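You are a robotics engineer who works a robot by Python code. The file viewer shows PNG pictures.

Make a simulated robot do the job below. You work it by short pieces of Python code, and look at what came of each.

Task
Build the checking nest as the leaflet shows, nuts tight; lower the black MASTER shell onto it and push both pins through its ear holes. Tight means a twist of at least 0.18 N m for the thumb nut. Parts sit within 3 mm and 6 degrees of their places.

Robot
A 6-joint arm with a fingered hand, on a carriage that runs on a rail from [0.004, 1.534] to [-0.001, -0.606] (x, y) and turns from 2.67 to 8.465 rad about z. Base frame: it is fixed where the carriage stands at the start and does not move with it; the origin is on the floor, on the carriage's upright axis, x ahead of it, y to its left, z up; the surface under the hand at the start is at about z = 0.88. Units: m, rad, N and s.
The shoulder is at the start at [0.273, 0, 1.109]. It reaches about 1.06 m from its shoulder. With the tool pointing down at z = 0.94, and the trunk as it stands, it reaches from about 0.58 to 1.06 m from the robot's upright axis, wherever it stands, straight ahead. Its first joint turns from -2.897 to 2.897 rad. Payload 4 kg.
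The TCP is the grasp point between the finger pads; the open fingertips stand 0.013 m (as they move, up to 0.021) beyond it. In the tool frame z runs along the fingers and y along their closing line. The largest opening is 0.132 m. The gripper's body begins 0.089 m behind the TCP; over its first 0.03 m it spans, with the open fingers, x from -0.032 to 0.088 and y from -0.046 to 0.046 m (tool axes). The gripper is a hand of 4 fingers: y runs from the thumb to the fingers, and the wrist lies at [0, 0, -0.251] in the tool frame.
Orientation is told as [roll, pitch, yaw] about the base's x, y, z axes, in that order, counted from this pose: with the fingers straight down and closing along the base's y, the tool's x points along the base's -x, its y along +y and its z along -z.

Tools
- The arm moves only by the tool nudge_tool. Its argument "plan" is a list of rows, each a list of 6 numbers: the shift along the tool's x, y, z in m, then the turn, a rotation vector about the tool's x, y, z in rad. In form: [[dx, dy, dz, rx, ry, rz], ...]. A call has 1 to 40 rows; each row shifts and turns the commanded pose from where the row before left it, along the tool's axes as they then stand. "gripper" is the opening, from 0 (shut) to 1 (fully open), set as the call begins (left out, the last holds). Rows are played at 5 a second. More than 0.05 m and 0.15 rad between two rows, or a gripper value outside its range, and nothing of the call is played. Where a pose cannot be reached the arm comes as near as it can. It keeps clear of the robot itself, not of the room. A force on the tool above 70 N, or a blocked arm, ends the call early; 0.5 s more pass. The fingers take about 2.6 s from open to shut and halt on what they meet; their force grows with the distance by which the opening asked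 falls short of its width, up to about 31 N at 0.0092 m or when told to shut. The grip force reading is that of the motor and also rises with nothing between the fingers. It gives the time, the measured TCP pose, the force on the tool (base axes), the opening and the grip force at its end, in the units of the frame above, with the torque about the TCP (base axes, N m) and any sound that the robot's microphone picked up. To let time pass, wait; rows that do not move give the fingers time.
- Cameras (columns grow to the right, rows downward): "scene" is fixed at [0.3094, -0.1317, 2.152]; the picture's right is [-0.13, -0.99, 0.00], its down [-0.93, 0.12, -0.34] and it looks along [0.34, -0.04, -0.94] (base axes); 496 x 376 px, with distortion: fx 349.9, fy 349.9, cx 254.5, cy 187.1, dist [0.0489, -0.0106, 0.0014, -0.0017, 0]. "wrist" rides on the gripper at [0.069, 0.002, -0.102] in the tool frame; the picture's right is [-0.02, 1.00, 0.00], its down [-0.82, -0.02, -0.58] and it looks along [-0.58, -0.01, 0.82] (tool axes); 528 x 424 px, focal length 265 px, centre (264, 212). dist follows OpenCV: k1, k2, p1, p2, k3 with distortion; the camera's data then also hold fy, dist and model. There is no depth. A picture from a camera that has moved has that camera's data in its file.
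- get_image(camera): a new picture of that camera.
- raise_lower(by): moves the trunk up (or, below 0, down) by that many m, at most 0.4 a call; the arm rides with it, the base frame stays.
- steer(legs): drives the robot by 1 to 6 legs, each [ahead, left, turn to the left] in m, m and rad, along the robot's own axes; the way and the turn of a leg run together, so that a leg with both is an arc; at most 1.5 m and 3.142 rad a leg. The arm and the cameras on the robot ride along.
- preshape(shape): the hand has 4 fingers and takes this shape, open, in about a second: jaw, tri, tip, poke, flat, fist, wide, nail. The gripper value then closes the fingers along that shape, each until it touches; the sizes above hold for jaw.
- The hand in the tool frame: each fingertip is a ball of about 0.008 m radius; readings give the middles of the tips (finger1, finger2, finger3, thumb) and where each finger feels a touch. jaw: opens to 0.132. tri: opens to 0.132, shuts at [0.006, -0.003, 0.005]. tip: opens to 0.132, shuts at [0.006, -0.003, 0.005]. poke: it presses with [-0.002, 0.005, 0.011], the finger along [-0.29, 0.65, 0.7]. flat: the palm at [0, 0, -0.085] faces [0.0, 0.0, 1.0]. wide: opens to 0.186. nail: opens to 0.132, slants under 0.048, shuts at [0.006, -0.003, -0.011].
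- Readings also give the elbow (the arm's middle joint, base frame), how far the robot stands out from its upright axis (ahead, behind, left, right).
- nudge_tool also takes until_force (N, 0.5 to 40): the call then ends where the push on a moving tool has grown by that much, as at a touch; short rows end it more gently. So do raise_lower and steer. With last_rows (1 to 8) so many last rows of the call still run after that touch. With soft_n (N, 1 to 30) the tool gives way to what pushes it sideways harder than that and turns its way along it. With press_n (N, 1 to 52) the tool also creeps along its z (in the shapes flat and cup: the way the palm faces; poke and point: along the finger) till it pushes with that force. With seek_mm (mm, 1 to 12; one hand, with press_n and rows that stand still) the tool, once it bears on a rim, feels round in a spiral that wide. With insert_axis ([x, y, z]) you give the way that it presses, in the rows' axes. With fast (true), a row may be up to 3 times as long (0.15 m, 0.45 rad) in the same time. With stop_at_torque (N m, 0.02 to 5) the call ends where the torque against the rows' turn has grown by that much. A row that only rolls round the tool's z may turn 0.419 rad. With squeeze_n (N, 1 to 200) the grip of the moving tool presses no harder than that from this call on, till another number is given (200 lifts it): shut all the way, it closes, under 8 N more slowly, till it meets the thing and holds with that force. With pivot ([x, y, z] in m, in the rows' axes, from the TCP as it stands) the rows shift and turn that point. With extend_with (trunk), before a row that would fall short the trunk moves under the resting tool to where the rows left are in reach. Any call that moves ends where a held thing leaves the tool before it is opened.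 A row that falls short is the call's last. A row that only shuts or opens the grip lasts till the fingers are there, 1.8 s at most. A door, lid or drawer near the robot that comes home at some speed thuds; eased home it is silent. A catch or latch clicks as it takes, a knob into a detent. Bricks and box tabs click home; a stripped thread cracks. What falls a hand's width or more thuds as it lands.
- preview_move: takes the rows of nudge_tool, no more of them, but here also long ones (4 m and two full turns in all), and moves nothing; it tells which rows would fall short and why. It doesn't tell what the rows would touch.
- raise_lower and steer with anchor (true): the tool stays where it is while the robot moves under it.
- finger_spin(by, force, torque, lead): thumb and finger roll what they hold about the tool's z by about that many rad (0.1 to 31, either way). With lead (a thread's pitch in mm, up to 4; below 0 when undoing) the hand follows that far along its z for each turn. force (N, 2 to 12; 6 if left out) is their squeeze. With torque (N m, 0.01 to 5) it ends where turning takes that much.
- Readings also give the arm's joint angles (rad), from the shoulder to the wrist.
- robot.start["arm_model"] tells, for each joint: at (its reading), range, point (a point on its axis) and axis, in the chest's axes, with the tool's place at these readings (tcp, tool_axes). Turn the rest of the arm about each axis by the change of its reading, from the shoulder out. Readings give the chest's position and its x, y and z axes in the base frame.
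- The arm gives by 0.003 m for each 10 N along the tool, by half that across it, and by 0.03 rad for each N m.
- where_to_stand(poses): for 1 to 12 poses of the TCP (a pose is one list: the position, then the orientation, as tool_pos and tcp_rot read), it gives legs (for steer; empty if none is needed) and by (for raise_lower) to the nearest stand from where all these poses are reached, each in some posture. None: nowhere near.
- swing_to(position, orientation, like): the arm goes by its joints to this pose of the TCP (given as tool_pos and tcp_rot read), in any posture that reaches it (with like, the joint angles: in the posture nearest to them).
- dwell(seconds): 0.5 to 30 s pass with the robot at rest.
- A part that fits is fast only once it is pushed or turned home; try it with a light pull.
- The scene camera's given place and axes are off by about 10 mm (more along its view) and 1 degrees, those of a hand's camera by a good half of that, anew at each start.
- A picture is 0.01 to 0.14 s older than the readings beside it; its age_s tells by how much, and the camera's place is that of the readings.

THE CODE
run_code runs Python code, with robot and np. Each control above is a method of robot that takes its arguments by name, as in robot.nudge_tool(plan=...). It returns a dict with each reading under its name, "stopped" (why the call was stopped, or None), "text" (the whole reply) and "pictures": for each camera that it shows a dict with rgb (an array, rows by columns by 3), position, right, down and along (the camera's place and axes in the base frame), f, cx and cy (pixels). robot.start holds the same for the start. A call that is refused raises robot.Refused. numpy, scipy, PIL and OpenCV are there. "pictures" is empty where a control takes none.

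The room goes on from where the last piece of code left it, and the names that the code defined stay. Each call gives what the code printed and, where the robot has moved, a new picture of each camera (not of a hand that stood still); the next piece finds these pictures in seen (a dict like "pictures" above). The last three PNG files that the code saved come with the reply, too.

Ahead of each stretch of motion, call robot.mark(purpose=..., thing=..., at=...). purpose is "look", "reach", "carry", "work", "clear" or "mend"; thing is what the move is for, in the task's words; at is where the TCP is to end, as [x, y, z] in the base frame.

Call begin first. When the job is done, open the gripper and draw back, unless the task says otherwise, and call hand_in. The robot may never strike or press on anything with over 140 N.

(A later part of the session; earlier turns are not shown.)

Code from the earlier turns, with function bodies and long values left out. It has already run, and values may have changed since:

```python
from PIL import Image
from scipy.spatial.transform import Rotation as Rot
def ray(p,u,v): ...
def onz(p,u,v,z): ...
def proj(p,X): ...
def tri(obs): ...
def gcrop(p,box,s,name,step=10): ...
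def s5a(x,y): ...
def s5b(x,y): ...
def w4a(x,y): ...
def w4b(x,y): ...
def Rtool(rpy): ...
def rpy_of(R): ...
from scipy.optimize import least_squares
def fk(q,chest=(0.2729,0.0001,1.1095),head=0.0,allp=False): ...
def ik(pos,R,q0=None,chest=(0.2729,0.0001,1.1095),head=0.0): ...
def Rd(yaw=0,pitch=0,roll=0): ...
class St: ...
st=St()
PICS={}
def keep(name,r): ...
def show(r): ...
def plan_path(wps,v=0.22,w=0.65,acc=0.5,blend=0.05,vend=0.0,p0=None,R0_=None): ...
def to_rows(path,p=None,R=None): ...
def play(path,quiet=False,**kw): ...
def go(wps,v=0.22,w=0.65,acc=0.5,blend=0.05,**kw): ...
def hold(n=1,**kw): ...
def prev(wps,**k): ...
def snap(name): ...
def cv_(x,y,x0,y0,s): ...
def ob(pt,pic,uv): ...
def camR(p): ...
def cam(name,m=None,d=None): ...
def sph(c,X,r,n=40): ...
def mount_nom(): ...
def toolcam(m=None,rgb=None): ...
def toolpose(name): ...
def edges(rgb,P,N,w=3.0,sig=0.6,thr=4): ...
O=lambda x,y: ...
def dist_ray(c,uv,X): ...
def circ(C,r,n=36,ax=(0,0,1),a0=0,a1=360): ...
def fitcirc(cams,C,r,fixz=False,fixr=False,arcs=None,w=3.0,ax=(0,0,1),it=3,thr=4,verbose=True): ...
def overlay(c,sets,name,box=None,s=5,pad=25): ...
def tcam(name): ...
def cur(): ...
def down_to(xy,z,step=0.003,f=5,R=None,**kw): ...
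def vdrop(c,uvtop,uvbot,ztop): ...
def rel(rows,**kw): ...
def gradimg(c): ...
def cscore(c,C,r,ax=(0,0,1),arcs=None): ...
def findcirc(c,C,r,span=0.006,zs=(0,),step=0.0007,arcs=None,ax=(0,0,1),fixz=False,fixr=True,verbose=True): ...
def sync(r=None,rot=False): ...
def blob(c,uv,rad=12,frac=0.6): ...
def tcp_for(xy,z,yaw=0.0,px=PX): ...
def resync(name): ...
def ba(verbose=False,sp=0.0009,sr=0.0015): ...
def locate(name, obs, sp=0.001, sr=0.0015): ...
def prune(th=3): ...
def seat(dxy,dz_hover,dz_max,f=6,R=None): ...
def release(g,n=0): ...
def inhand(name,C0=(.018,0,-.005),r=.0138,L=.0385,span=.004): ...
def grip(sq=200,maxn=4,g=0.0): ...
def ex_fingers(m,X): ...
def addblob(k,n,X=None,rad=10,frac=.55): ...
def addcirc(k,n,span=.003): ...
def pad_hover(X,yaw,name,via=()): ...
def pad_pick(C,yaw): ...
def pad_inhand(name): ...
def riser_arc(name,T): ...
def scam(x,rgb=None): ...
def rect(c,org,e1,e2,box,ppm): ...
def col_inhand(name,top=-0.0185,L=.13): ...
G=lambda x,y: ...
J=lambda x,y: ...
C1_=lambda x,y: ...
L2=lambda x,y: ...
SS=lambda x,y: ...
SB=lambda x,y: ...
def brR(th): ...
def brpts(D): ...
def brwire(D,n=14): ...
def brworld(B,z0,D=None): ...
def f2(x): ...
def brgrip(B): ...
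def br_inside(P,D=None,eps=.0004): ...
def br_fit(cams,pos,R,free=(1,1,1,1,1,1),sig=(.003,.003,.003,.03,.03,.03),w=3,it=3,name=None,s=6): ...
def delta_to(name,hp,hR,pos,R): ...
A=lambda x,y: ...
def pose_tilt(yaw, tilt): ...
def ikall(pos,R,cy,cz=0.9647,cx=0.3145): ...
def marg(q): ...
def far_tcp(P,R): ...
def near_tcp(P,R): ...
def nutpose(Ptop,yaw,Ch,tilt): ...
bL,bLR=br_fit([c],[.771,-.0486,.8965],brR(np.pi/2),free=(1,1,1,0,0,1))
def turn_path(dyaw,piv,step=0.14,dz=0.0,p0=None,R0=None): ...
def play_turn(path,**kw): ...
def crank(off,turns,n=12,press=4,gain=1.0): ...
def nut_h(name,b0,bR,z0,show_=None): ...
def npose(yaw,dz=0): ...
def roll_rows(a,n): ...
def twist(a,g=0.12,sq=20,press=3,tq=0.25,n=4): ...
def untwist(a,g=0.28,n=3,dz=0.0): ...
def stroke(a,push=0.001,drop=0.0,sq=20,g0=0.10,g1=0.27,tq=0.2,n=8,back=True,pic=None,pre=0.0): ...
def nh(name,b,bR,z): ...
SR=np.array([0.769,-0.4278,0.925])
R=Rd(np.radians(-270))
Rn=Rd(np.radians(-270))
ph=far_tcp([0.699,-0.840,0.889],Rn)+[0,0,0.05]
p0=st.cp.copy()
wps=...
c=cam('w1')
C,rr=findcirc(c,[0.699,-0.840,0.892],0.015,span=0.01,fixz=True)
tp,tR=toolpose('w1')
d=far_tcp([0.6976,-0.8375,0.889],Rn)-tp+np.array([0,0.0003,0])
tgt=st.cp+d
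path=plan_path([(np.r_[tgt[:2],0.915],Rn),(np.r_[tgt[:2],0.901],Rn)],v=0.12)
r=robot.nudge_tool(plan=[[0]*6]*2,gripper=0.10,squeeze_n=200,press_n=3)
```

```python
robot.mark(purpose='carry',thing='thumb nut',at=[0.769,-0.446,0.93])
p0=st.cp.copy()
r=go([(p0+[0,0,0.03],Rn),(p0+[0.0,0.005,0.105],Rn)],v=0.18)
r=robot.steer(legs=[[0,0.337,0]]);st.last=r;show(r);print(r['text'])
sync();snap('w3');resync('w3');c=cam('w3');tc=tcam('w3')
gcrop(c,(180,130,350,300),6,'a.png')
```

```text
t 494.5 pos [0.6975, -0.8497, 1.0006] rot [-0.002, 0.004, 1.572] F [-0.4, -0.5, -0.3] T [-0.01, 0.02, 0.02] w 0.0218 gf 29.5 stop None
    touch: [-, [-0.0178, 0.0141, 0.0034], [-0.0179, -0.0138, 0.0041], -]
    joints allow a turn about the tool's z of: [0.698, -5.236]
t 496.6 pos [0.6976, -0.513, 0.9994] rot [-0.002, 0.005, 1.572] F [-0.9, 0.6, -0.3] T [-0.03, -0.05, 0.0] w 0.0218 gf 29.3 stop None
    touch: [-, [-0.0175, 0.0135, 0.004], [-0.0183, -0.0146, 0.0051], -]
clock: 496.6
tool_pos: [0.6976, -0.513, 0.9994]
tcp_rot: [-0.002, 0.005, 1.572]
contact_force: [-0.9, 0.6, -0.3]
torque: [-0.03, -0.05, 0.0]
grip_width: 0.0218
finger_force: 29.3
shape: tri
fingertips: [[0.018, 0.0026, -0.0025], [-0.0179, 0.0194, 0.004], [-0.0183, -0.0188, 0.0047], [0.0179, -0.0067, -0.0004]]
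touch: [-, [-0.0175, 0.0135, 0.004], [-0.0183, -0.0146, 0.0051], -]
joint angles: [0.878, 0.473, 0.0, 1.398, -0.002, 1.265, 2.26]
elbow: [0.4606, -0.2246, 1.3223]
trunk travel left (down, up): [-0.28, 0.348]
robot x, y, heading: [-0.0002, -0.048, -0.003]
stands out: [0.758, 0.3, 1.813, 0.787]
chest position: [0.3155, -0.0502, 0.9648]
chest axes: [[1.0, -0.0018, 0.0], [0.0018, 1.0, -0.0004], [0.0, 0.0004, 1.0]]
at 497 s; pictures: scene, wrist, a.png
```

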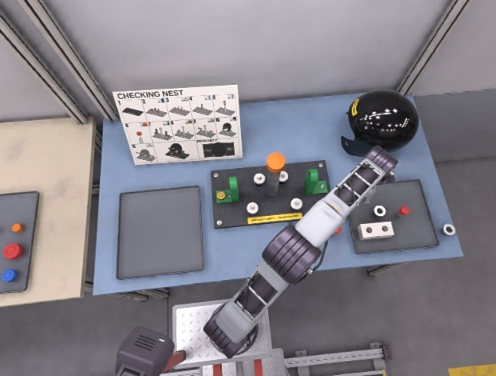

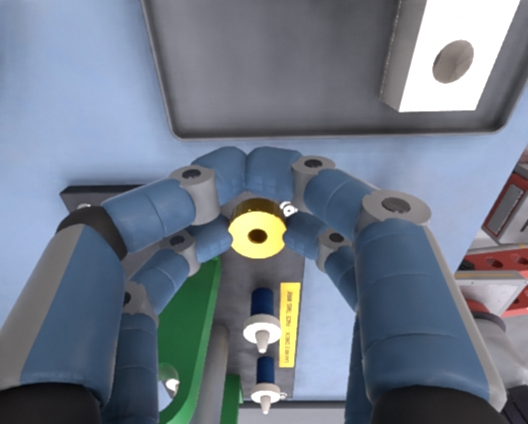

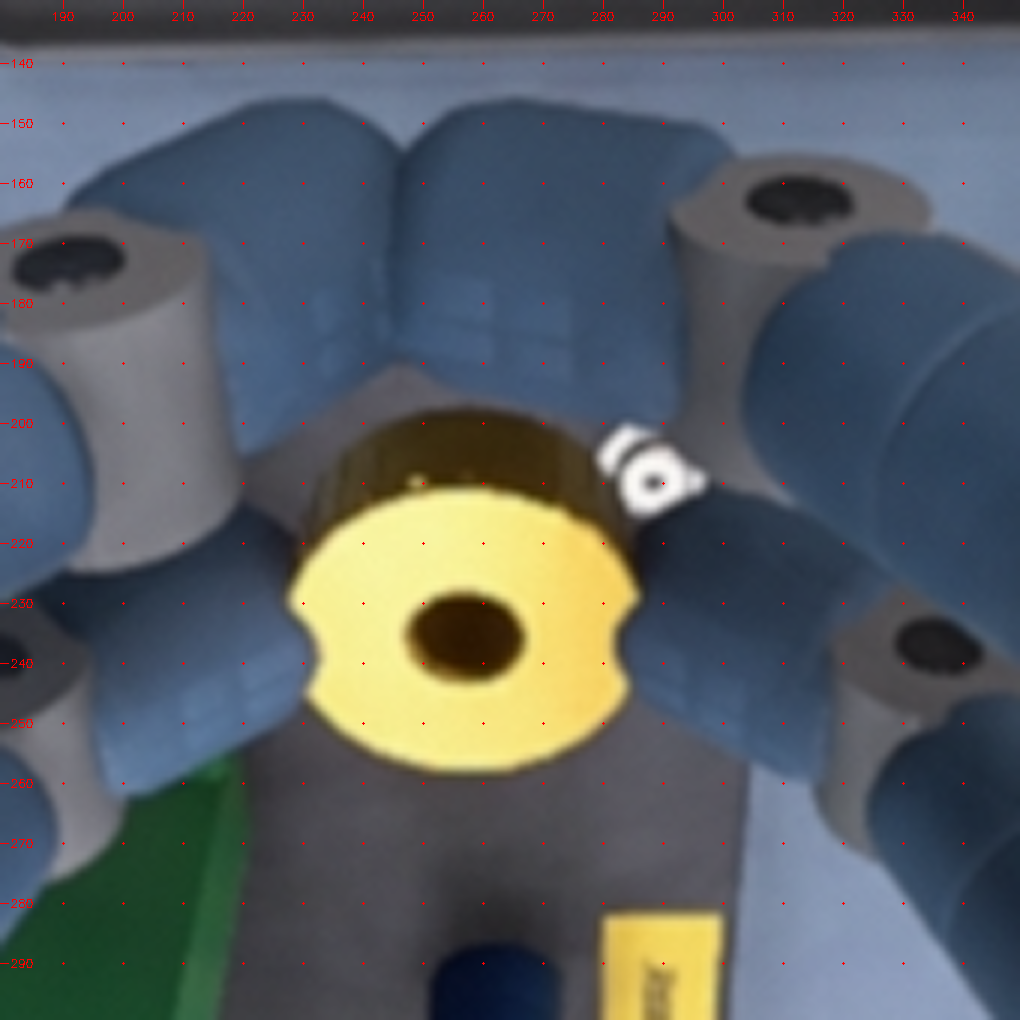

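```python
def nutfit(name,C0=(-0.0185,0,0.002),arcs_top=((-60,60),(120,240)),arc_bot=(-50,50),file=None,h=0.012,r=0.015):
    tc=tcam(name);x=np.r_[C0,0,0.];
    def model(x):
        R=Rot.from_rotvec([x[3],x[4],0]).as_matrix();out=[]
        for (a0,a1),z,rr in[(a,0,r) for a in arcs_top]+[(arc_bot,h,r)]:
            a=np.radians(np.linspace(a0,a1,18));P=np.c_[rr*np.cos(a),rr*np.sin(a),np.full(18,z)];T=np.c_[-np.sin(a),np.cos(a),0*a]
            out.append((P@R.T+x[:3],T@R.T))
        return np.concatenate([o[0] for o in out]),np.concatenate([o[1] for o in out])
    for k in range(4):
        P,T=model(x);uv=proj(tc,P);t=proj(tc,P+1e-4*T)-uv;N=np.c_[t[:,1],-t[:,0]];N/=np.linalg.norm(N,axis=1)[:,None]
        E,ok=edges(tc['rgb'],uv,N,3 if k==0 else 2)
        so=least_squares(lambda x:np.r_[((proj(tc,model(x)[0])-E)*N).sum(1)[ok],(x[0]+0.018)/0.001,x[3]/0.03],x,loss='cauchy',f_scale=.4,x_scale=[.001]*3+[.05]*2);x=so.x
    print(name,x[:3],np.degrees(x[3:]).round(1),'med',np.median(np.abs(so.fun)).round(2),ok.sum())
    if file: overlay(tc,[model(x)[0]],file,s=10,pad=12)
    return x
for n in['u6','u11','u13','u14','u16','u18']: nutfit(n,C0=(-0.018,0.0005,0.002))
x2=nutfit('w3',C0=(-0.018,0,0.0),file='a.png');nutfit('w2',C0=(-0.018,0,0.0))
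```

```text
u6 [-0.0193  0.0001  0.0039] [-1.5 -3.7] med 0.2 53
u11 [-0.0171  0.001   0.0021] [-0.1 -1.1] med 0.16 51
u13 [-0.0177  0.001  -0.0007] [-0.1 -1.7] med 0.16 53
u14 [-0.018   0.0006  0.0004] [ 0.4 -1.2] med 0.15 52
u16 [-0.0179 -0.      0.002 ] [-0.3 -1.2] med 0.12 54
u18 [-0.0179  0.0009  0.0029] [-0.1 -3.2] med 0.13 16
w3 [-0.0182  0.0004  0.0007] [ 0.5 -0.9] med 0.11 54
a.png box (217, 185, 295, 269) s 10
w2 [-0.017   0.0005 -0.0008] [0.2 0.1] med 0.16 52
at 497 s; pictures: a.png
```

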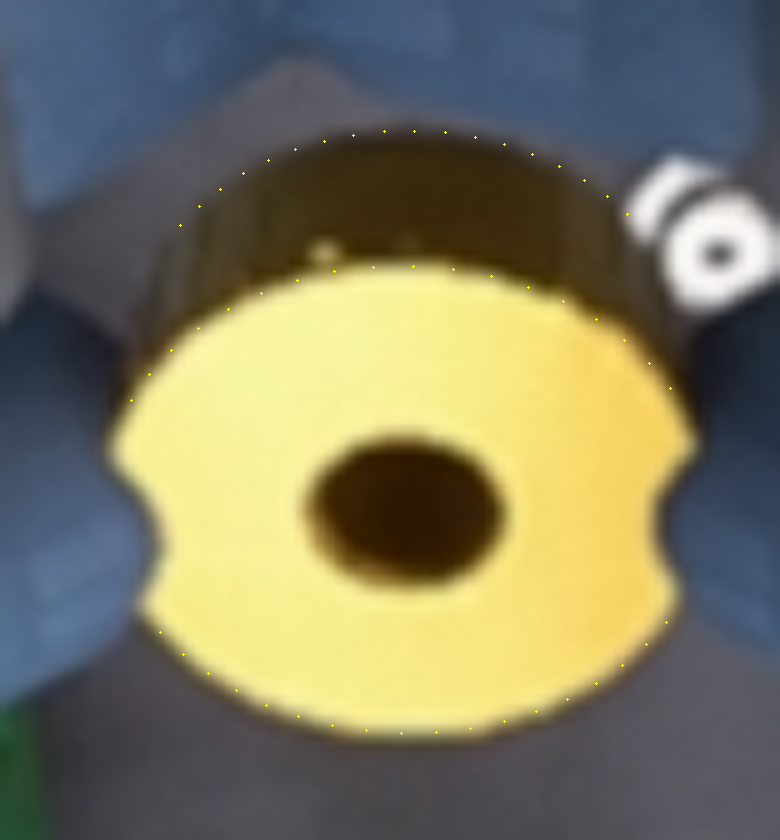

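```python
Ch=x2[:3].copy()
SH0=np.array([0.93,-0.68,0.99])
vis=[]
for n in PICS:
    c=cam(n);d=SH0-c['position']
    if d@c['along']>0.05:
        u,v=proj(c,SH0)[0]
        if -120<u<650 and -120<v<540: vis.append(n);print(n,int(u),int(v),c['position'].round(2),round(np.linalg.norm(d),2))
```

```text
start -64 293 [ 0.5  -0.    1.33] 0.87
l1 -58 238 [ 0.7  -0.23  1.26] 0.57
l2 -77 253 [ 0.7  -0.23  1.23] 0.56
l3 -78 252 [ 0.7  -0.23  1.23] 0.56
l4 -81 255 [ 0.7  -0.23  1.23] 0.56
m1 -33 222 [ 0.7  -0.23  1.3 ] 0.59
m2 -50 233 [ 0.7  -0.23  1.27] 0.58
m3 -49 233 [ 0.7  -0.23  1.27] 0.58
m4 -49 233 [ 0.7  -0.23  1.27] 0.58
b1h 143 351 [ 0.88 -0.3   1.16] 0.42
b1g 124 416 [ 0.88 -0.3   1.09] 0.39
tr1 291 359 [ 0.55 -0.46  1.2 ] 0.49
u9 374 532 [0.76 0.04 1.04] 0.74
u10 373 531 [0.76 0.04 1.04] 0.74
u11 155 537 [0.73 0.03 1.03] 0.74
u12 644 531 [0.82 0.02 1.02] 0.71
u15 646 533 [0.82 0.02 1.02] 0.71
u19 645 536 [0.82 0.02 1.02] 0.71
w1 -51 449 [ 0.69 -0.93  1.04] 0.35
at 497 s; pictures: none, as the robot has not moved
```

```python
def bright(a,g=0.55): return (255*(a/255.)**g).astype(np.uint8)
def bc(n):
    c=dict(cam(n));c['rgb']=bright(c['rgb']);return c
gcrop(bc('b1h'),(0,200,300,424),4,'a.png',step=20)
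gcrop(bc('tr1'),(170,220,420,424),5,'b.png',step=20)
acc=np.mean([robot.get_image(camera='scene')['pictures']['scene']['rgb'] for i in range(1)],0).astype(np.uint8)
s_=dict(scam(st.sx,acc));s_['rgb']=bright(acc)
gcrop(s_,(325,75,435,175),10,'c.png')
```

```text
at 499 s; pictures: a.png, b.png, c.png
```

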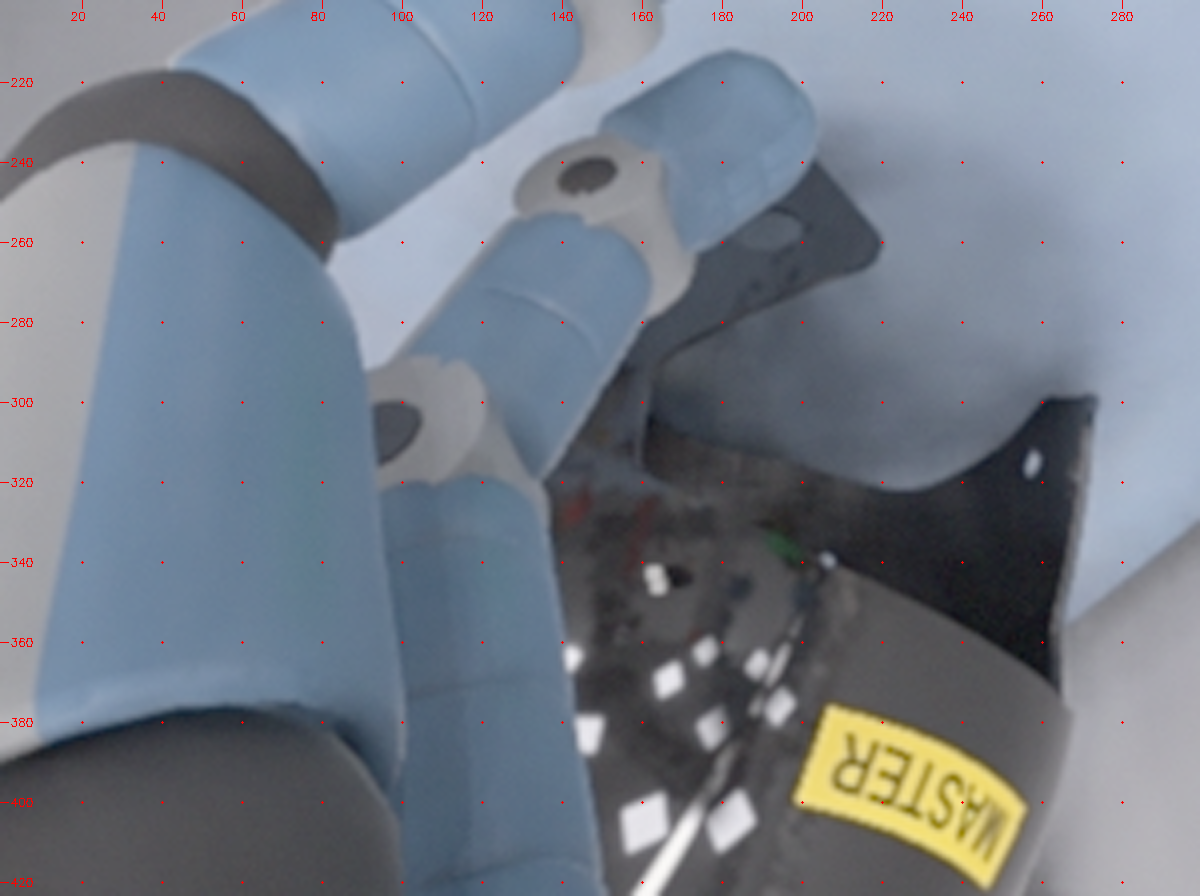

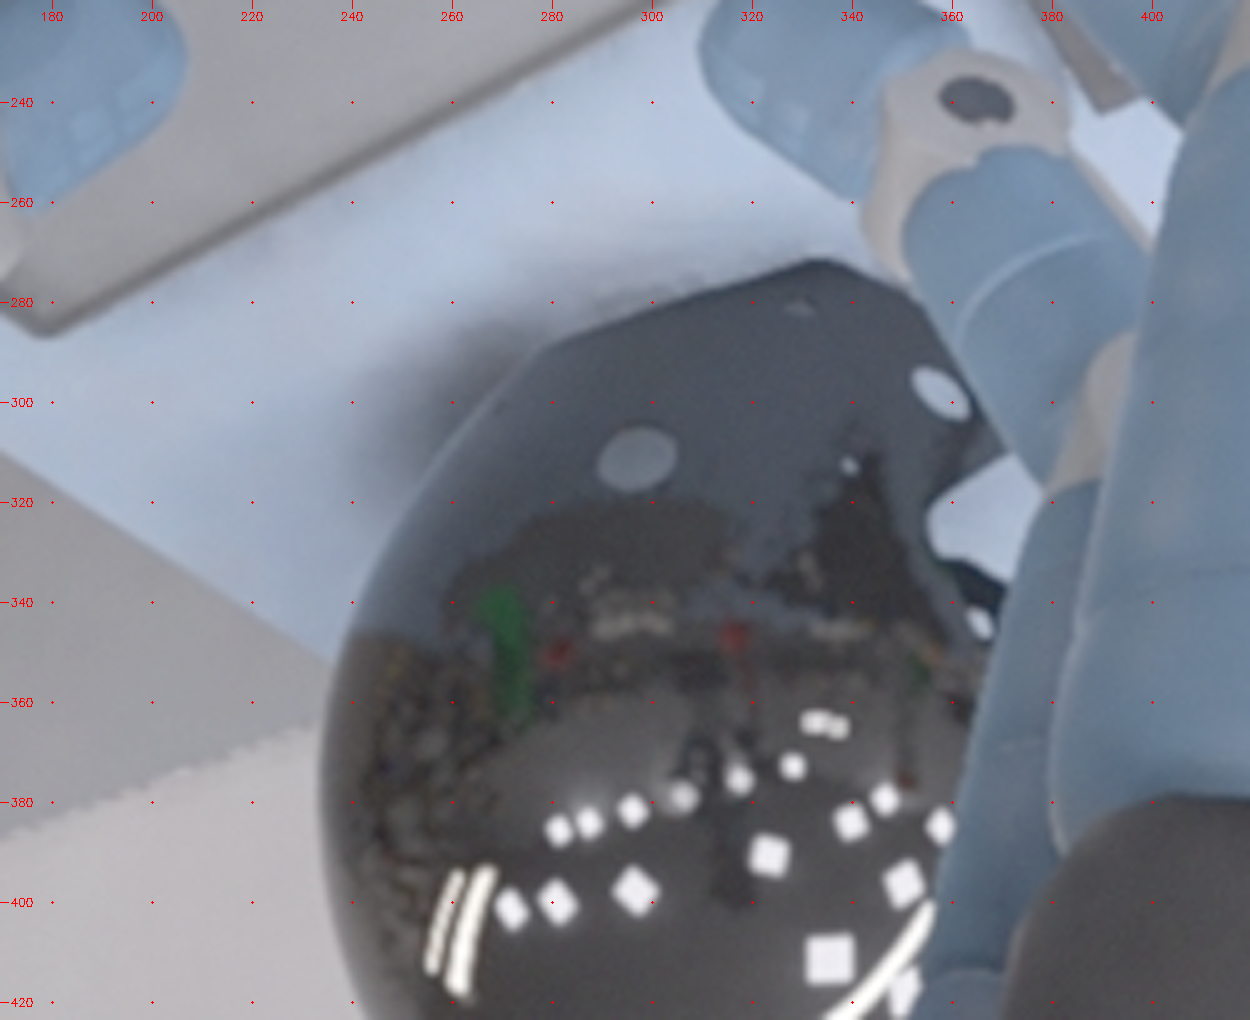

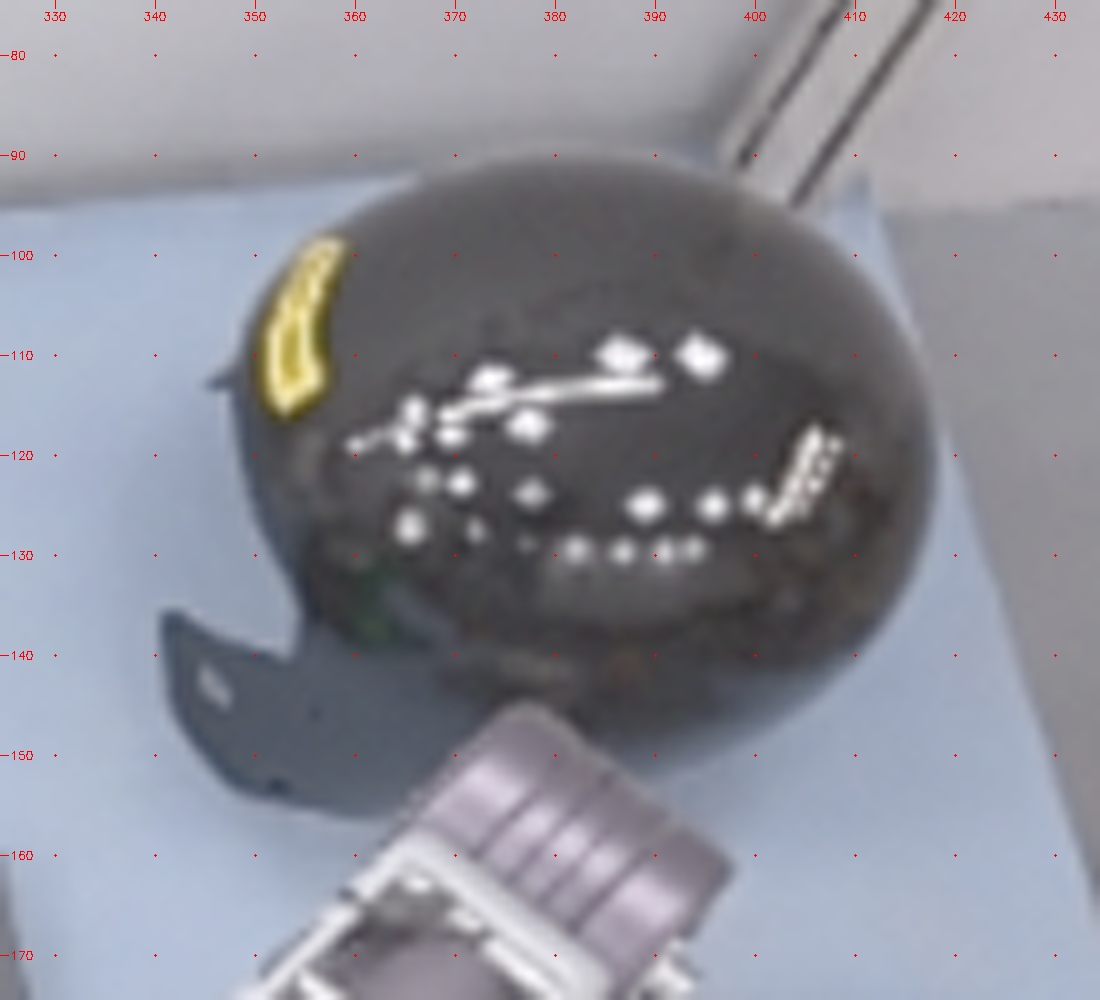

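```python
S4=scam(st.sx,acc);A=cam('b1h');B=cam('tr1')
F={'labR_bot':[(A,206.5,375.5),(S4,352.5,116)],'labR_top':[(A,197.5,400),(S4,357,113)],'labM_bot':[(A,256.5,401.5),(S4,356,98.3)],'labM_top':[(A,246.5,421.5),(S4,359.3,99)],
'jawholeN':[(A,191.5,257),(B,357.5,297.5),(S4,346,143)],'jawtipN':[(A,219.5,262),(S4,341,135.7)],'jawtipF':[(A,273,299),(S4,345.3,113)],'notchN':[(A,165,290),(B,355.5,322),(S4,354,140.5)]}
FX={}
for k,o in F.items():
    X,e=tri(o);FX[k]=X;print(k,X,e)
Image.fromarray(np.concatenate([bright(PICS[n]['rgb']) for n in('b1g','m1')],1)).resize((2112,848),Image.BICUBIC).save('a.png')
```

```text
labR_bot [ 0.9733 -0.5495  1.0552] [array([0., 0.]), array([0., 0.])]
labR_top [ 0.9738 -0.5616  1.0709] [array([0.5, 0.5]), array([0. , 0.2])]
labM_bot [ 1.0438 -0.5776  1.0548] [array([1.5, 1. ]), array([0.2, 0.5])]
labM_top [ 1.0323 -0.5815  1.0711] [array([-1.1, -0.7]), array([-0.1, -0.3])]
jawholeN [ 0.9282 -0.5473  0.9325] [array([ 0.5, -0. ]), array([-0.3,  0.8]), array([-0.2,  0.3])]
jawtipN [ 0.9599 -0.5334  0.9369] [array([0.3, 0.5]), array([-0. ,  0.2])]
jawtipF [ 1.066  -0.5754  0.923 ] [array([1.1, 0.8]), array([0.1, 0.5])]
notchN [ 0.9135 -0.5604  0.9788] [array([-0. , -0.3]), array([-1.8,  1.4]), array([-0.9,  0.1])]
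at 499 s; pictures: none, as the robot has not moved
```

```python
YR0=np.radians(-238);Rs=Rd(YR0)
ph=np.array([0.769,-0.4278,0.955])-Rs@Ch
r=go([(np.array([0.752,-0.472,0.975]),Rd(np.radians(-248))),(ph,Rs)],v=0.16)
snap('w4');resync('w4');c=cam('w4')
bRR=brR(-np.pi/2) if False else Rot.from_euler('z',np.pi).as_matrix()@bLR
bR,bRR=br_fit([c],[0.769,-0.428,0.8955],bRR,free=(1,1,0,0,0,1),w=5,name='a.png')
overlay(c,[circ(np.r_[bR[:2],0.9227],0.004,16)],'b.png',box=(200,190,320,300),s=8)
tp,tR=toolpose('w4');print('nut',tp+tR@Ch)
```

```text
t 502.2 pos [0.7793, -0.4448, 0.9554] rot [0.006, 0.0, 2.129] F [-0.4, 0.4, -2.2] T [0.0, 0.02, -0.03] w 0.0218 gf 29.5 stop None
    touch: [-, [-0.0179, 0.0141, 0.0038], [-0.0173, -0.0146, 0.0048], -]
    joints allow a turn about the tool's z of: [1.047, -4.887]
bracket [ 0.769  -0.4281  0.8955] [-0.     -0.     -1.5752] n 56 med 0.45
a.png box (139, 122, 308, 424) s 6
b.png box (200, 190, 320, 300) s 8
nut [ 0.7691 -0.429   0.9539]
at 502 s; pictures: scene, wrist, a.png, b.png
```

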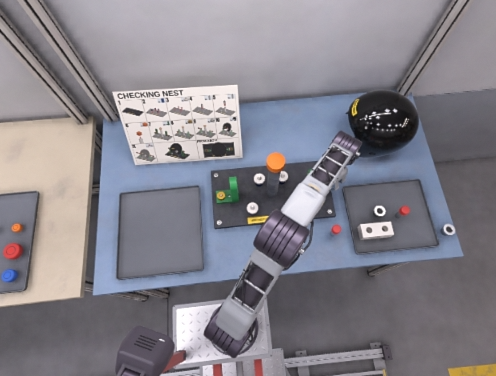

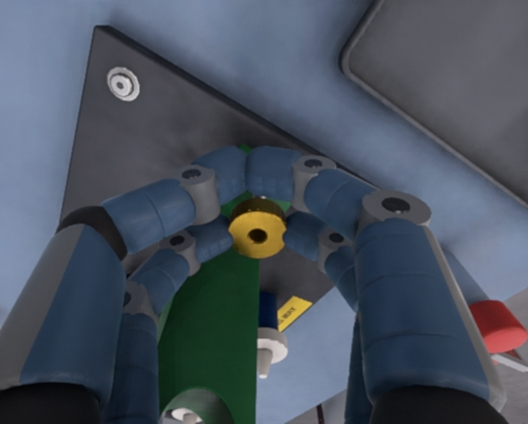

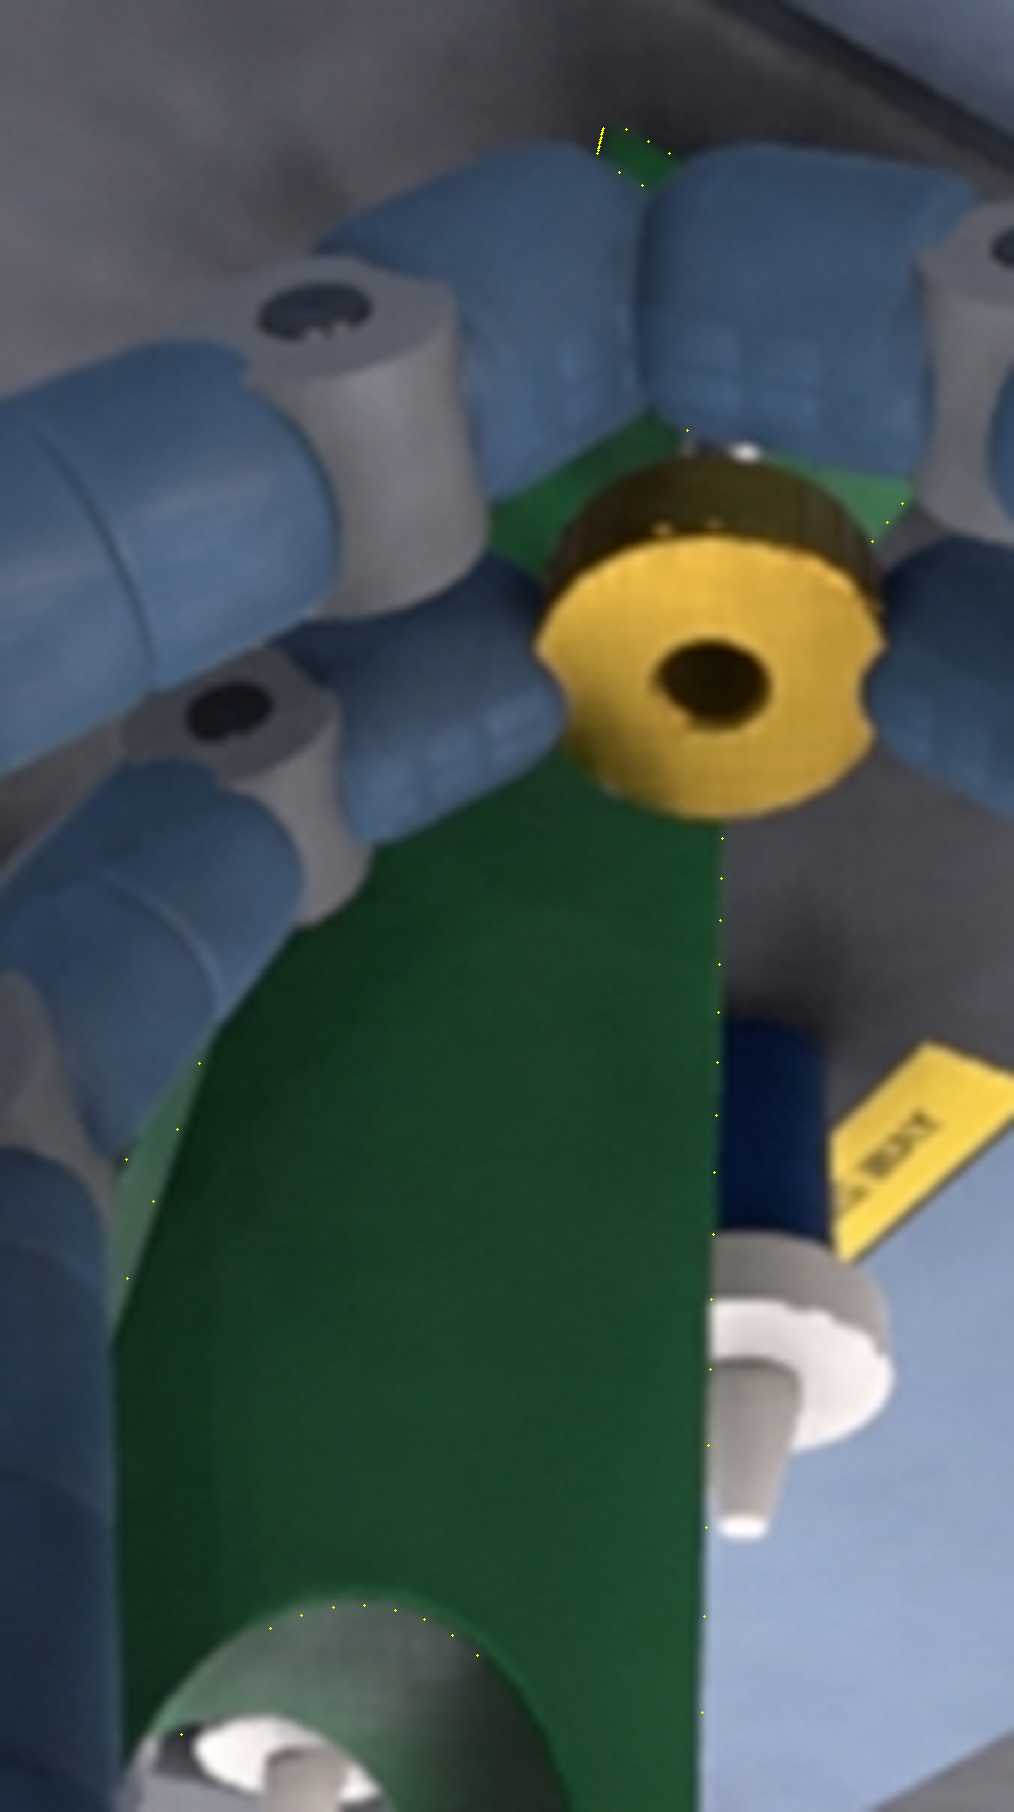

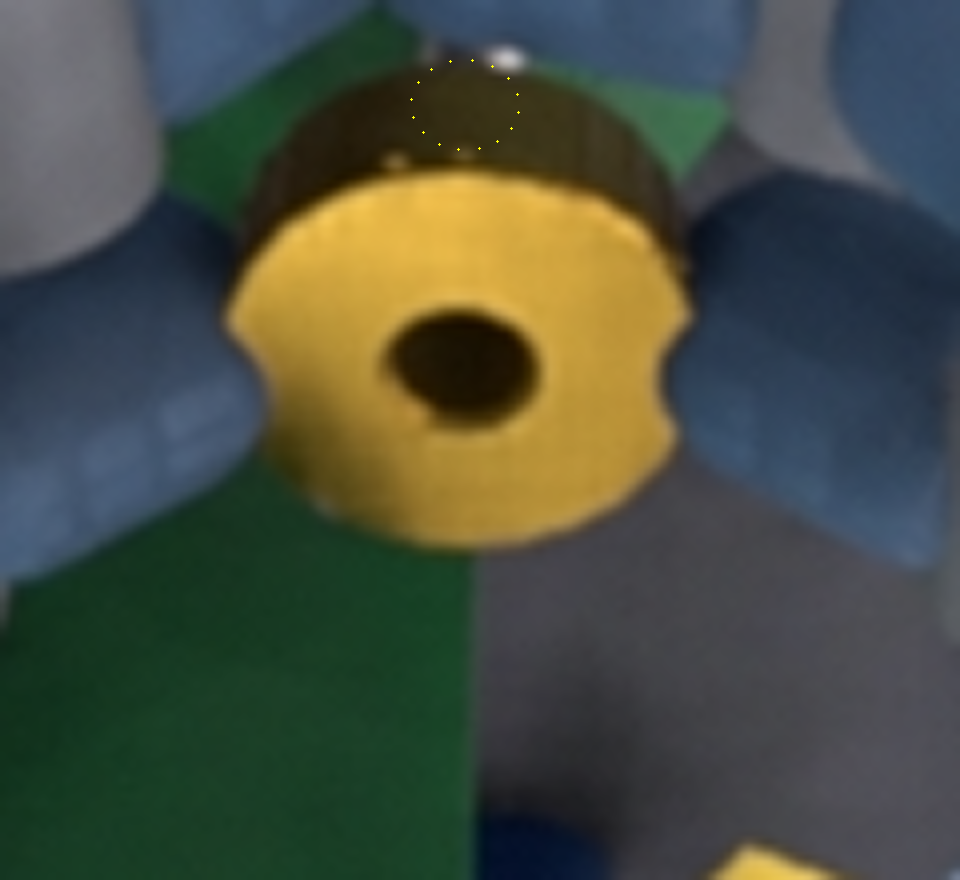

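```python
p0=st.cp.copy();xy=p0[:2]+[-0.0005,0.0006]
path=[(np.r_[p0[:2]+np.array([-0.0005,0.0006])*min(1,k/2),p0[2]-0.005*k],st.cR) for k in range(1,4)]+[(np.r_[xy,p0[2]-0.015-0.002*k],st.cR) for k in range(1,9)]
r=play(path,until_force=3)
snap('w5');c=cam('w5');gcrop(c,(180,130,350,300),6,'a.png')
tp,tR=toolpose('w5');print(tp,rpy_of(tR),'nut top',tp+tR@Ch);print(nh('w5',bR,bRR,0.927))
```

```text
t 507.1 pos [0.7799, -0.444, 0.9275] rot [0.004, 0.002, 2.129] F [-1.2, 0.5, -0.3] T [-0.05, 0.0, 0.01] w 0.0217 gf 29.1 stop stopped in row 11: the force on the tool changed by as much as was asked; the commanded pose now lies on the row's line, as far along as the tool got
    touch: [-, [-0.0171, 0.0147, 0.0038], [-0.017, -0.0141, 0.0041], -]
    joints allow a turn about the tool's z of: [1.047, -4.887]
    stopped in row 11: the force on the tool changed by as much as was asked; the commanded pose now lies on the row's line, as far along as the tool got
[ 0.7793 -0.4426  0.9266] [0.0013 0.0045 2.1265] nut top [ 0.7694 -0.4274  0.9258]
0.9263613921324408
at 507 s; pictures: scene, wrist, a.png
```

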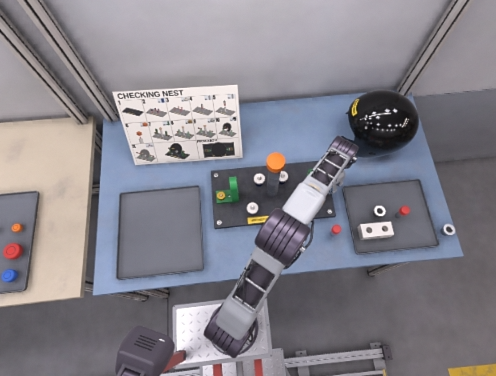

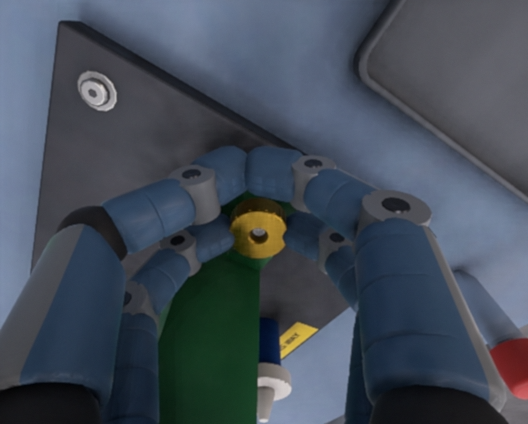

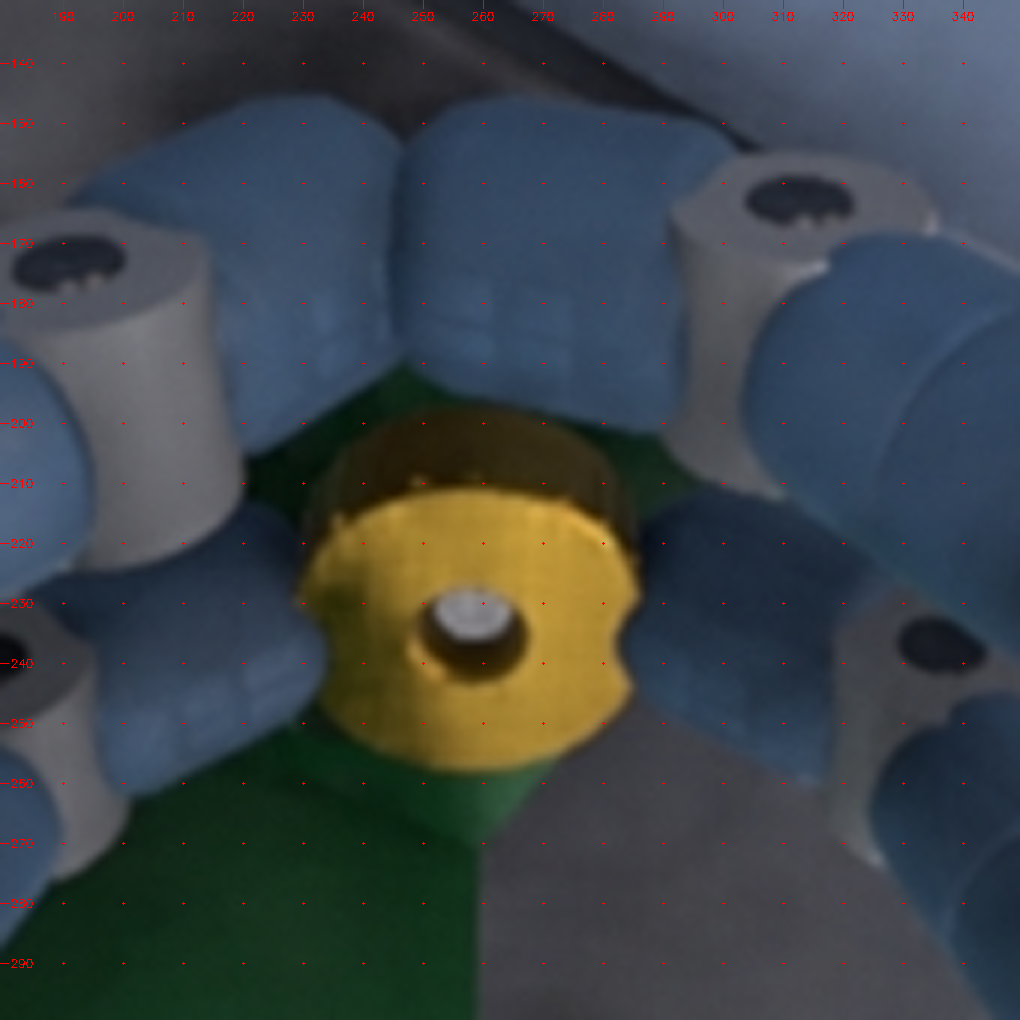

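```python
robot.mark(purpose='work',thing='thumb nut',at=[0.76,-0.443,0.924])
PVL=[-0.018,0.0005,0.002];SW=np.radians(63)
def tw(a,sq=16,g0=0.10,tq=0.2,n=8,dz=0.0002,close=True,**kw):
    rows=([[0]*6] if close else [])+[[0,0,float(dz if k==2 else 0),0,0,float(a/n)] for k in range(n)]
    if close: kw.update(gripper=g0,squeeze_n=sq)
    r=robot.nudge_tool(plan=rows,pivot=PVL,stop_at_torque=tq,**kw);st.last=r
    R=Rtool(r['tcp_rot']);F=np.array(r['contact_force']);r['Tz']=r['torque'][2]-np.cross(R@PVL,F)[2]
    print('tw',r['clock'],r['tool_pos'],r['tcp_rot'][2],'Ft',(R.T@F).round(1),'Tz',round(r['Tz'],3),'gf',r['finger_force'],r['stopped'],[l for l in r['text'].split('\n') if 'sound' in l or 'heard' in l])
    return r
def bk(a,g1=0.27,n=8,dz=0.0):
    rows=[[0]*6]+[[0,0,float(dz if k==0 else 0),0,0,float(-a/n)] for k in range(n)]
    r=robot.nudge_tool(plan=rows,gripper=g1,pivot=PVL);st.last=r
    print('   bk',r['clock'],r['tool_pos'],r['tcp_rot'][2],r['contact_force'],r['stopped']);return r
r=tw(SW,close=False,dz=0,press_n=3)
if not r['stopped']:
    r=bk(SW,dz=-0.001);snap('w6')
    for i in range(5):
        r=tw(SW)
        if r['stopped']: break
        r=bk(SW,dz=-0.0001)
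        if r['stopped']: break
snap('w7');gcrop(cam('w7'),(180,130,350,300),6,'a.png')
for n in('w6','w7'): print(nh(n,bR,bRR,0.926),toolpose(n)[0]);nutfit(n)
```

```text
tw 509.4 [0.7606, -0.4431, 0.9257] 1.031 Ft [ 0.7  2.3 -3.6] Tz 0.029 gf 29.2 None []
   bk 512.3 [0.7803, -0.4438, 0.9236] 2.136 [0.1, 0.4, 0.3] None
tw 519.4 [0.7602, -0.4437, 0.9239] 1.03 Ft [1.9 0.1 3. ] Tz -0.003 gf 15.2 None []
   bk 522.6 [0.7798, -0.4423, 0.9254] 2.129 [0.3, 0.0, -0.5] None
tw 526.3 [0.7608, -0.4423, 0.925] 1.033 Ft [-1.  -2.   0.3] Tz 0.046 gf 14.1 None []
   bk 529.2 [0.7807, -0.4427, 0.9255] 2.128 [-0.8, -0.1, 0.4] None
tw 532.7 [0.76, -0.4444, 0.923] 1.024 Ft [ 1.2 -0.5 -0.5] Tz 0.058 gf 12.5 None []
   bk 535.6 [0.7816, -0.4426, 0.9249] 2.13 [0.4, -0.4, 0.7] None
tw 542.8 [0.7615, -0.4439, 0.9232] 1.034 Ft [1.3 1.2 3.4] Tz 0.038 gf 16.3 None []
   bk 545.7 [0.7776, -0.4415, 0.9233] 2.131 [-0.3, -0.6, 0.0] None
tw 552.8 [0.7606, -0.4436, 0.9241] 1.028 Ft [-0.4  1.4  3. ] Tz 0.035 gf 16.3 None []
   bk 555.7 [0.7795, -0.4421, 0.9241] 2.134 [-0.6, 0.0, 0.2] None
0.9251455850690234 [ 0.7795 -0.4417  0.9239]
w6 [-0.0181  0.0011  0.0001] [-3.7 -6. ] med 0.27 26
0.9243762867308638 [ 0.7794 -0.4418  0.9251]
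w7 [-0.0178  0.0022 -0.0001] [0.6 0.6] med 0.16 48
at 556 s; pictures: scene, wrist, a.png
```

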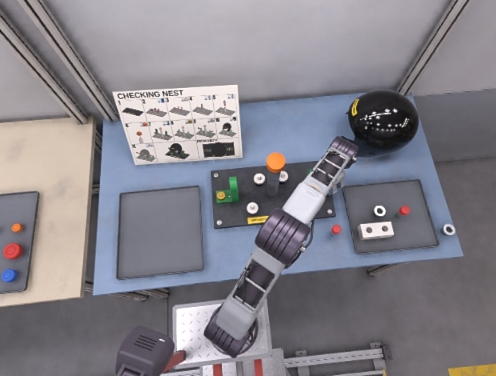

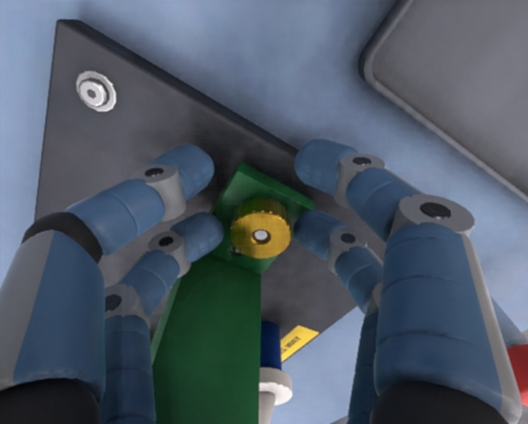

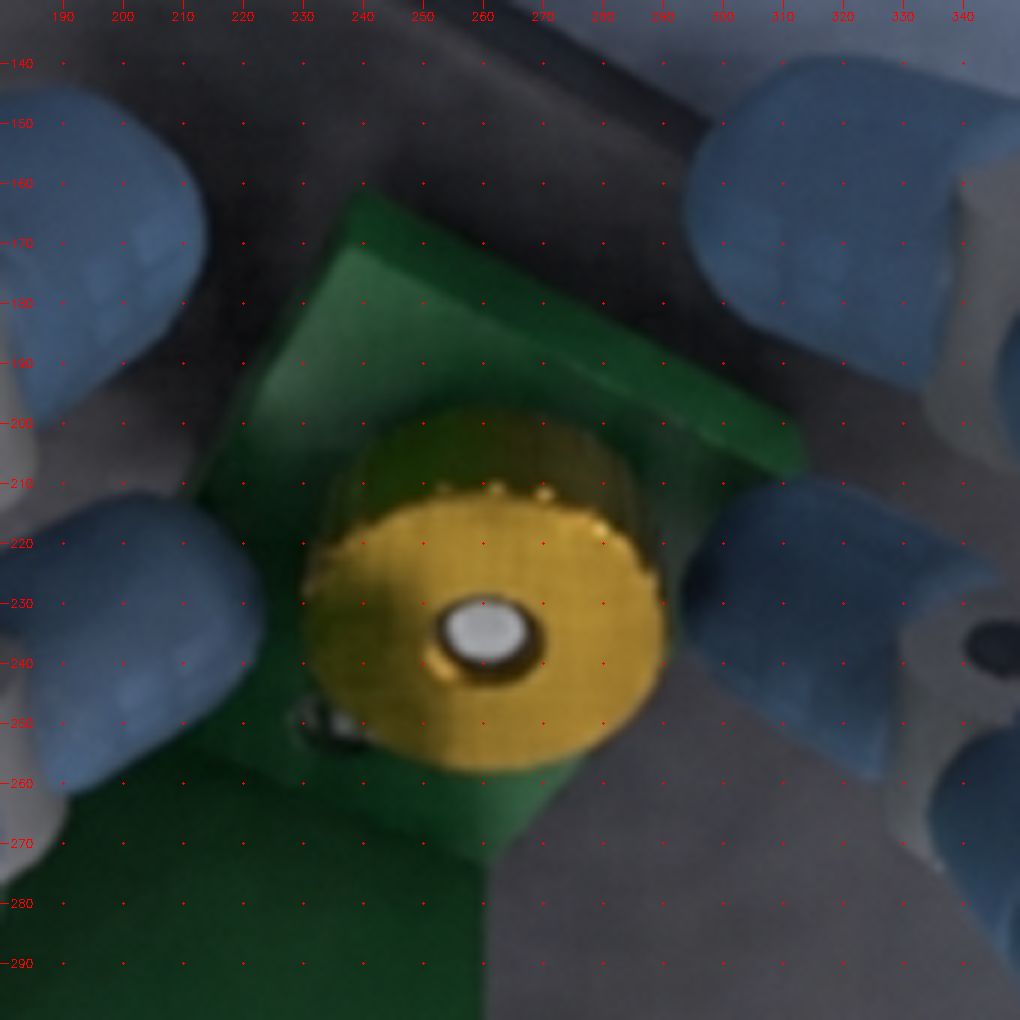

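```python
r=robot.nudge_tool(plan=[[0,0.001,0,0,0,0],[0]*6]+[[0,0,0,0,0,float(SW/8)]]*8,pivot=[-0.018,0.0005,0.002],gripper=0.10,squeeze_n=16,stop_at_torque=0.2);st.last=r;show(r)
r=bk(SW)
for i in range(15):
    r=tw(SW)
    if r['stopped'] or r['Tz']>0.12: break
    r=bk(SW,dz=-0.0002)
    if r['stopped']: break
snap('w8');gcrop(cam('w8'),(180,130,350,300),6,'a.png')
for n in('w8',): print(nh(n,bR,bRR,0.922),toolpose(n)[0]);nutfit(n)
```

```text
t 558.1 pos [0.7601, -0.4448, 0.9243] rot [-0.004, 0.003, 1.03] F [1.5, -1.6, 0.3] T [0.01, 0.0, 0.0] w 0.0183 gf 16.5 stop None
    touch: [-, [-0.0178, 0.0153, 0.0055], [-0.019, -0.0145, 0.0049], -]
    joints allow a turn about the tool's z of: [0.0, -5.934]
   bk 561.0 [0.7797, -0.4431, 0.9239] 2.137 [-0.1, -0.6, 0.2] None
tw 568.1 [0.7605, -0.4437, 0.9232] 1.031 Ft [-2.2  1.1  2.7] Tz 0.001 gf 15.6 None []
   bk 570.9 [0.7787, -0.4435, 0.9239] 2.135 [0.6, 0.3, 0.2] None
tw 574.2 [0.7605, -0.4437, 0.9237] 1.029 Ft [-1.1  2.1  0.4] Tz 0.093 gf 12.9 None []
   bk 577.1 [0.7785, -0.4426, 0.9234] 2.13 [1.1, -0.4, 1.2] None
tw 584.2 [0.7593, -0.444, 0.9234] 1.023 Ft [-0.9  2.   2.5] Tz 0.005 gf 15.3 None []
   bk 587.1 [0.7794, -0.4424, 0.9242] 2.128 [0.6, 0.1, 0.1] None
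tw 594.2 [0.7595, -0.4429, 0.923] 1.028 Ft [-0.8 -2.8  2.2] Tz 0.051 gf 15.5 None []
   bk 597.1 [0.7786, -0.4428, 0.924] 2.133 [-0.8, 0.9, 0.2] None
tw 604.2 [0.7602, -0.4439, 0.9235] 1.029 Ft [1.5 0.4 3.2] Tz 0.042 gf 15.1 None []
   bk 607.1 [0.7791, -0.4438, 0.9232] 2.132 [0.2, 0.9, 0.9] None
tw 614.2 [0.7586, -0.4453, 0.9231] 1.029 Ft [2.6 0.7 1.3] Tz 0.057 gf 15.6 None []
   bk 617.1 [0.7785, -0.4428, 0.9243] 2.131 [-0.4, -0.4, -0.2] None
tw 624.2 [0.7603, -0.4435, 0.9236] 1.033 Ft [0.2 0.3 3.4] Tz 0.044 gf 16.2 None []
   bk 627.1 [0.7792, -0.4441, 0.9241] 2.131 [1.1, 0.5, 0.1] None
tw 634.1 [0.7603, -0.4434, 0.9235] 1.035 Ft [-0.6  1.7  0.7] Tz 0.039 gf 15.3 None []
   bk 637.1 [0.7787, -0.4425, 0.9239] 2.132 [-0.1, 0.6, 0.2] None
tw 644.1 [0.7607, -0.4434, 0.9235] 1.034 Ft [-1.1  1.1  2.3] Tz 0.011 gf 15.7 None []
   bk 647.0 [0.7772, -0.4414, 0.9246] 2.131 [1.2, 0.3, -0.1] None
tw 654.1 [0.7606, -0.4423, 0.9232] 1.034 Ft [-5.3  2.3  1.1] Tz -0.019 gf 16.3 None []
   bk 657.8 [0.7797, -0.4424, 0.9243] 2.136 [0.6, 1.1, 0.1] None
tw 661.3 [0.761, -0.4439, 0.9235] 1.025 Ft [ 1.6 -0.1 -0.6] Tz 0.012 gf 12.7 None []
   bk 664.2 [0.7789, -0.4425, 0.9227] 2.136 [-0.4, 0.7, -0.5] None
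tw 671.3 [0.7599, -0.4425, 0.9229] 1.028 Ft [ 1.6 -0.3  3.6] Tz 0.014 gf 15.4 None []
   bk 674.2 [0.7783, -0.4423, 0.9233] 2.133 [0.4, 0.9, -0.3] None
tw 681.4 [0.7602, -0.4429, 0.9239] 1.031 Ft [-0.3  0.3  0.4] Tz -0.005 gf 16.3 None []
   bk 684.3 [0.7798, -0.4439, 0.9249] 2.135 [1.1, 0.2, 0.4] None
tw 691.3 [0.7601, -0.4444, 0.9226] 1.028 Ft [ 0.2 -1.3 -1.8] Tz 0.063 gf 16.0 None []
   bk 694.1 [0.7802, -0.4418, 0.9237] 2.133 [0.1, -0.3, 0.2] None
tw 697.8 [0.7596, -0.4444, 0.9232] 1.03 Ft [ 2.5 -0.8 -0.1] Tz 0.013 gf 12.8 None []
   bk 700.7 [0.7789, -0.4429, 0.9261] 2.133 [-0.4, -0.2, 0.3] None
0.9210535391441709 [ 0.7795 -0.443   0.9264]
w8 [-0.0179  0.0006  0.0044] [0.1 0.8] med 0.16 52
at 701 s; pictures: scene, wrist, a.png
```

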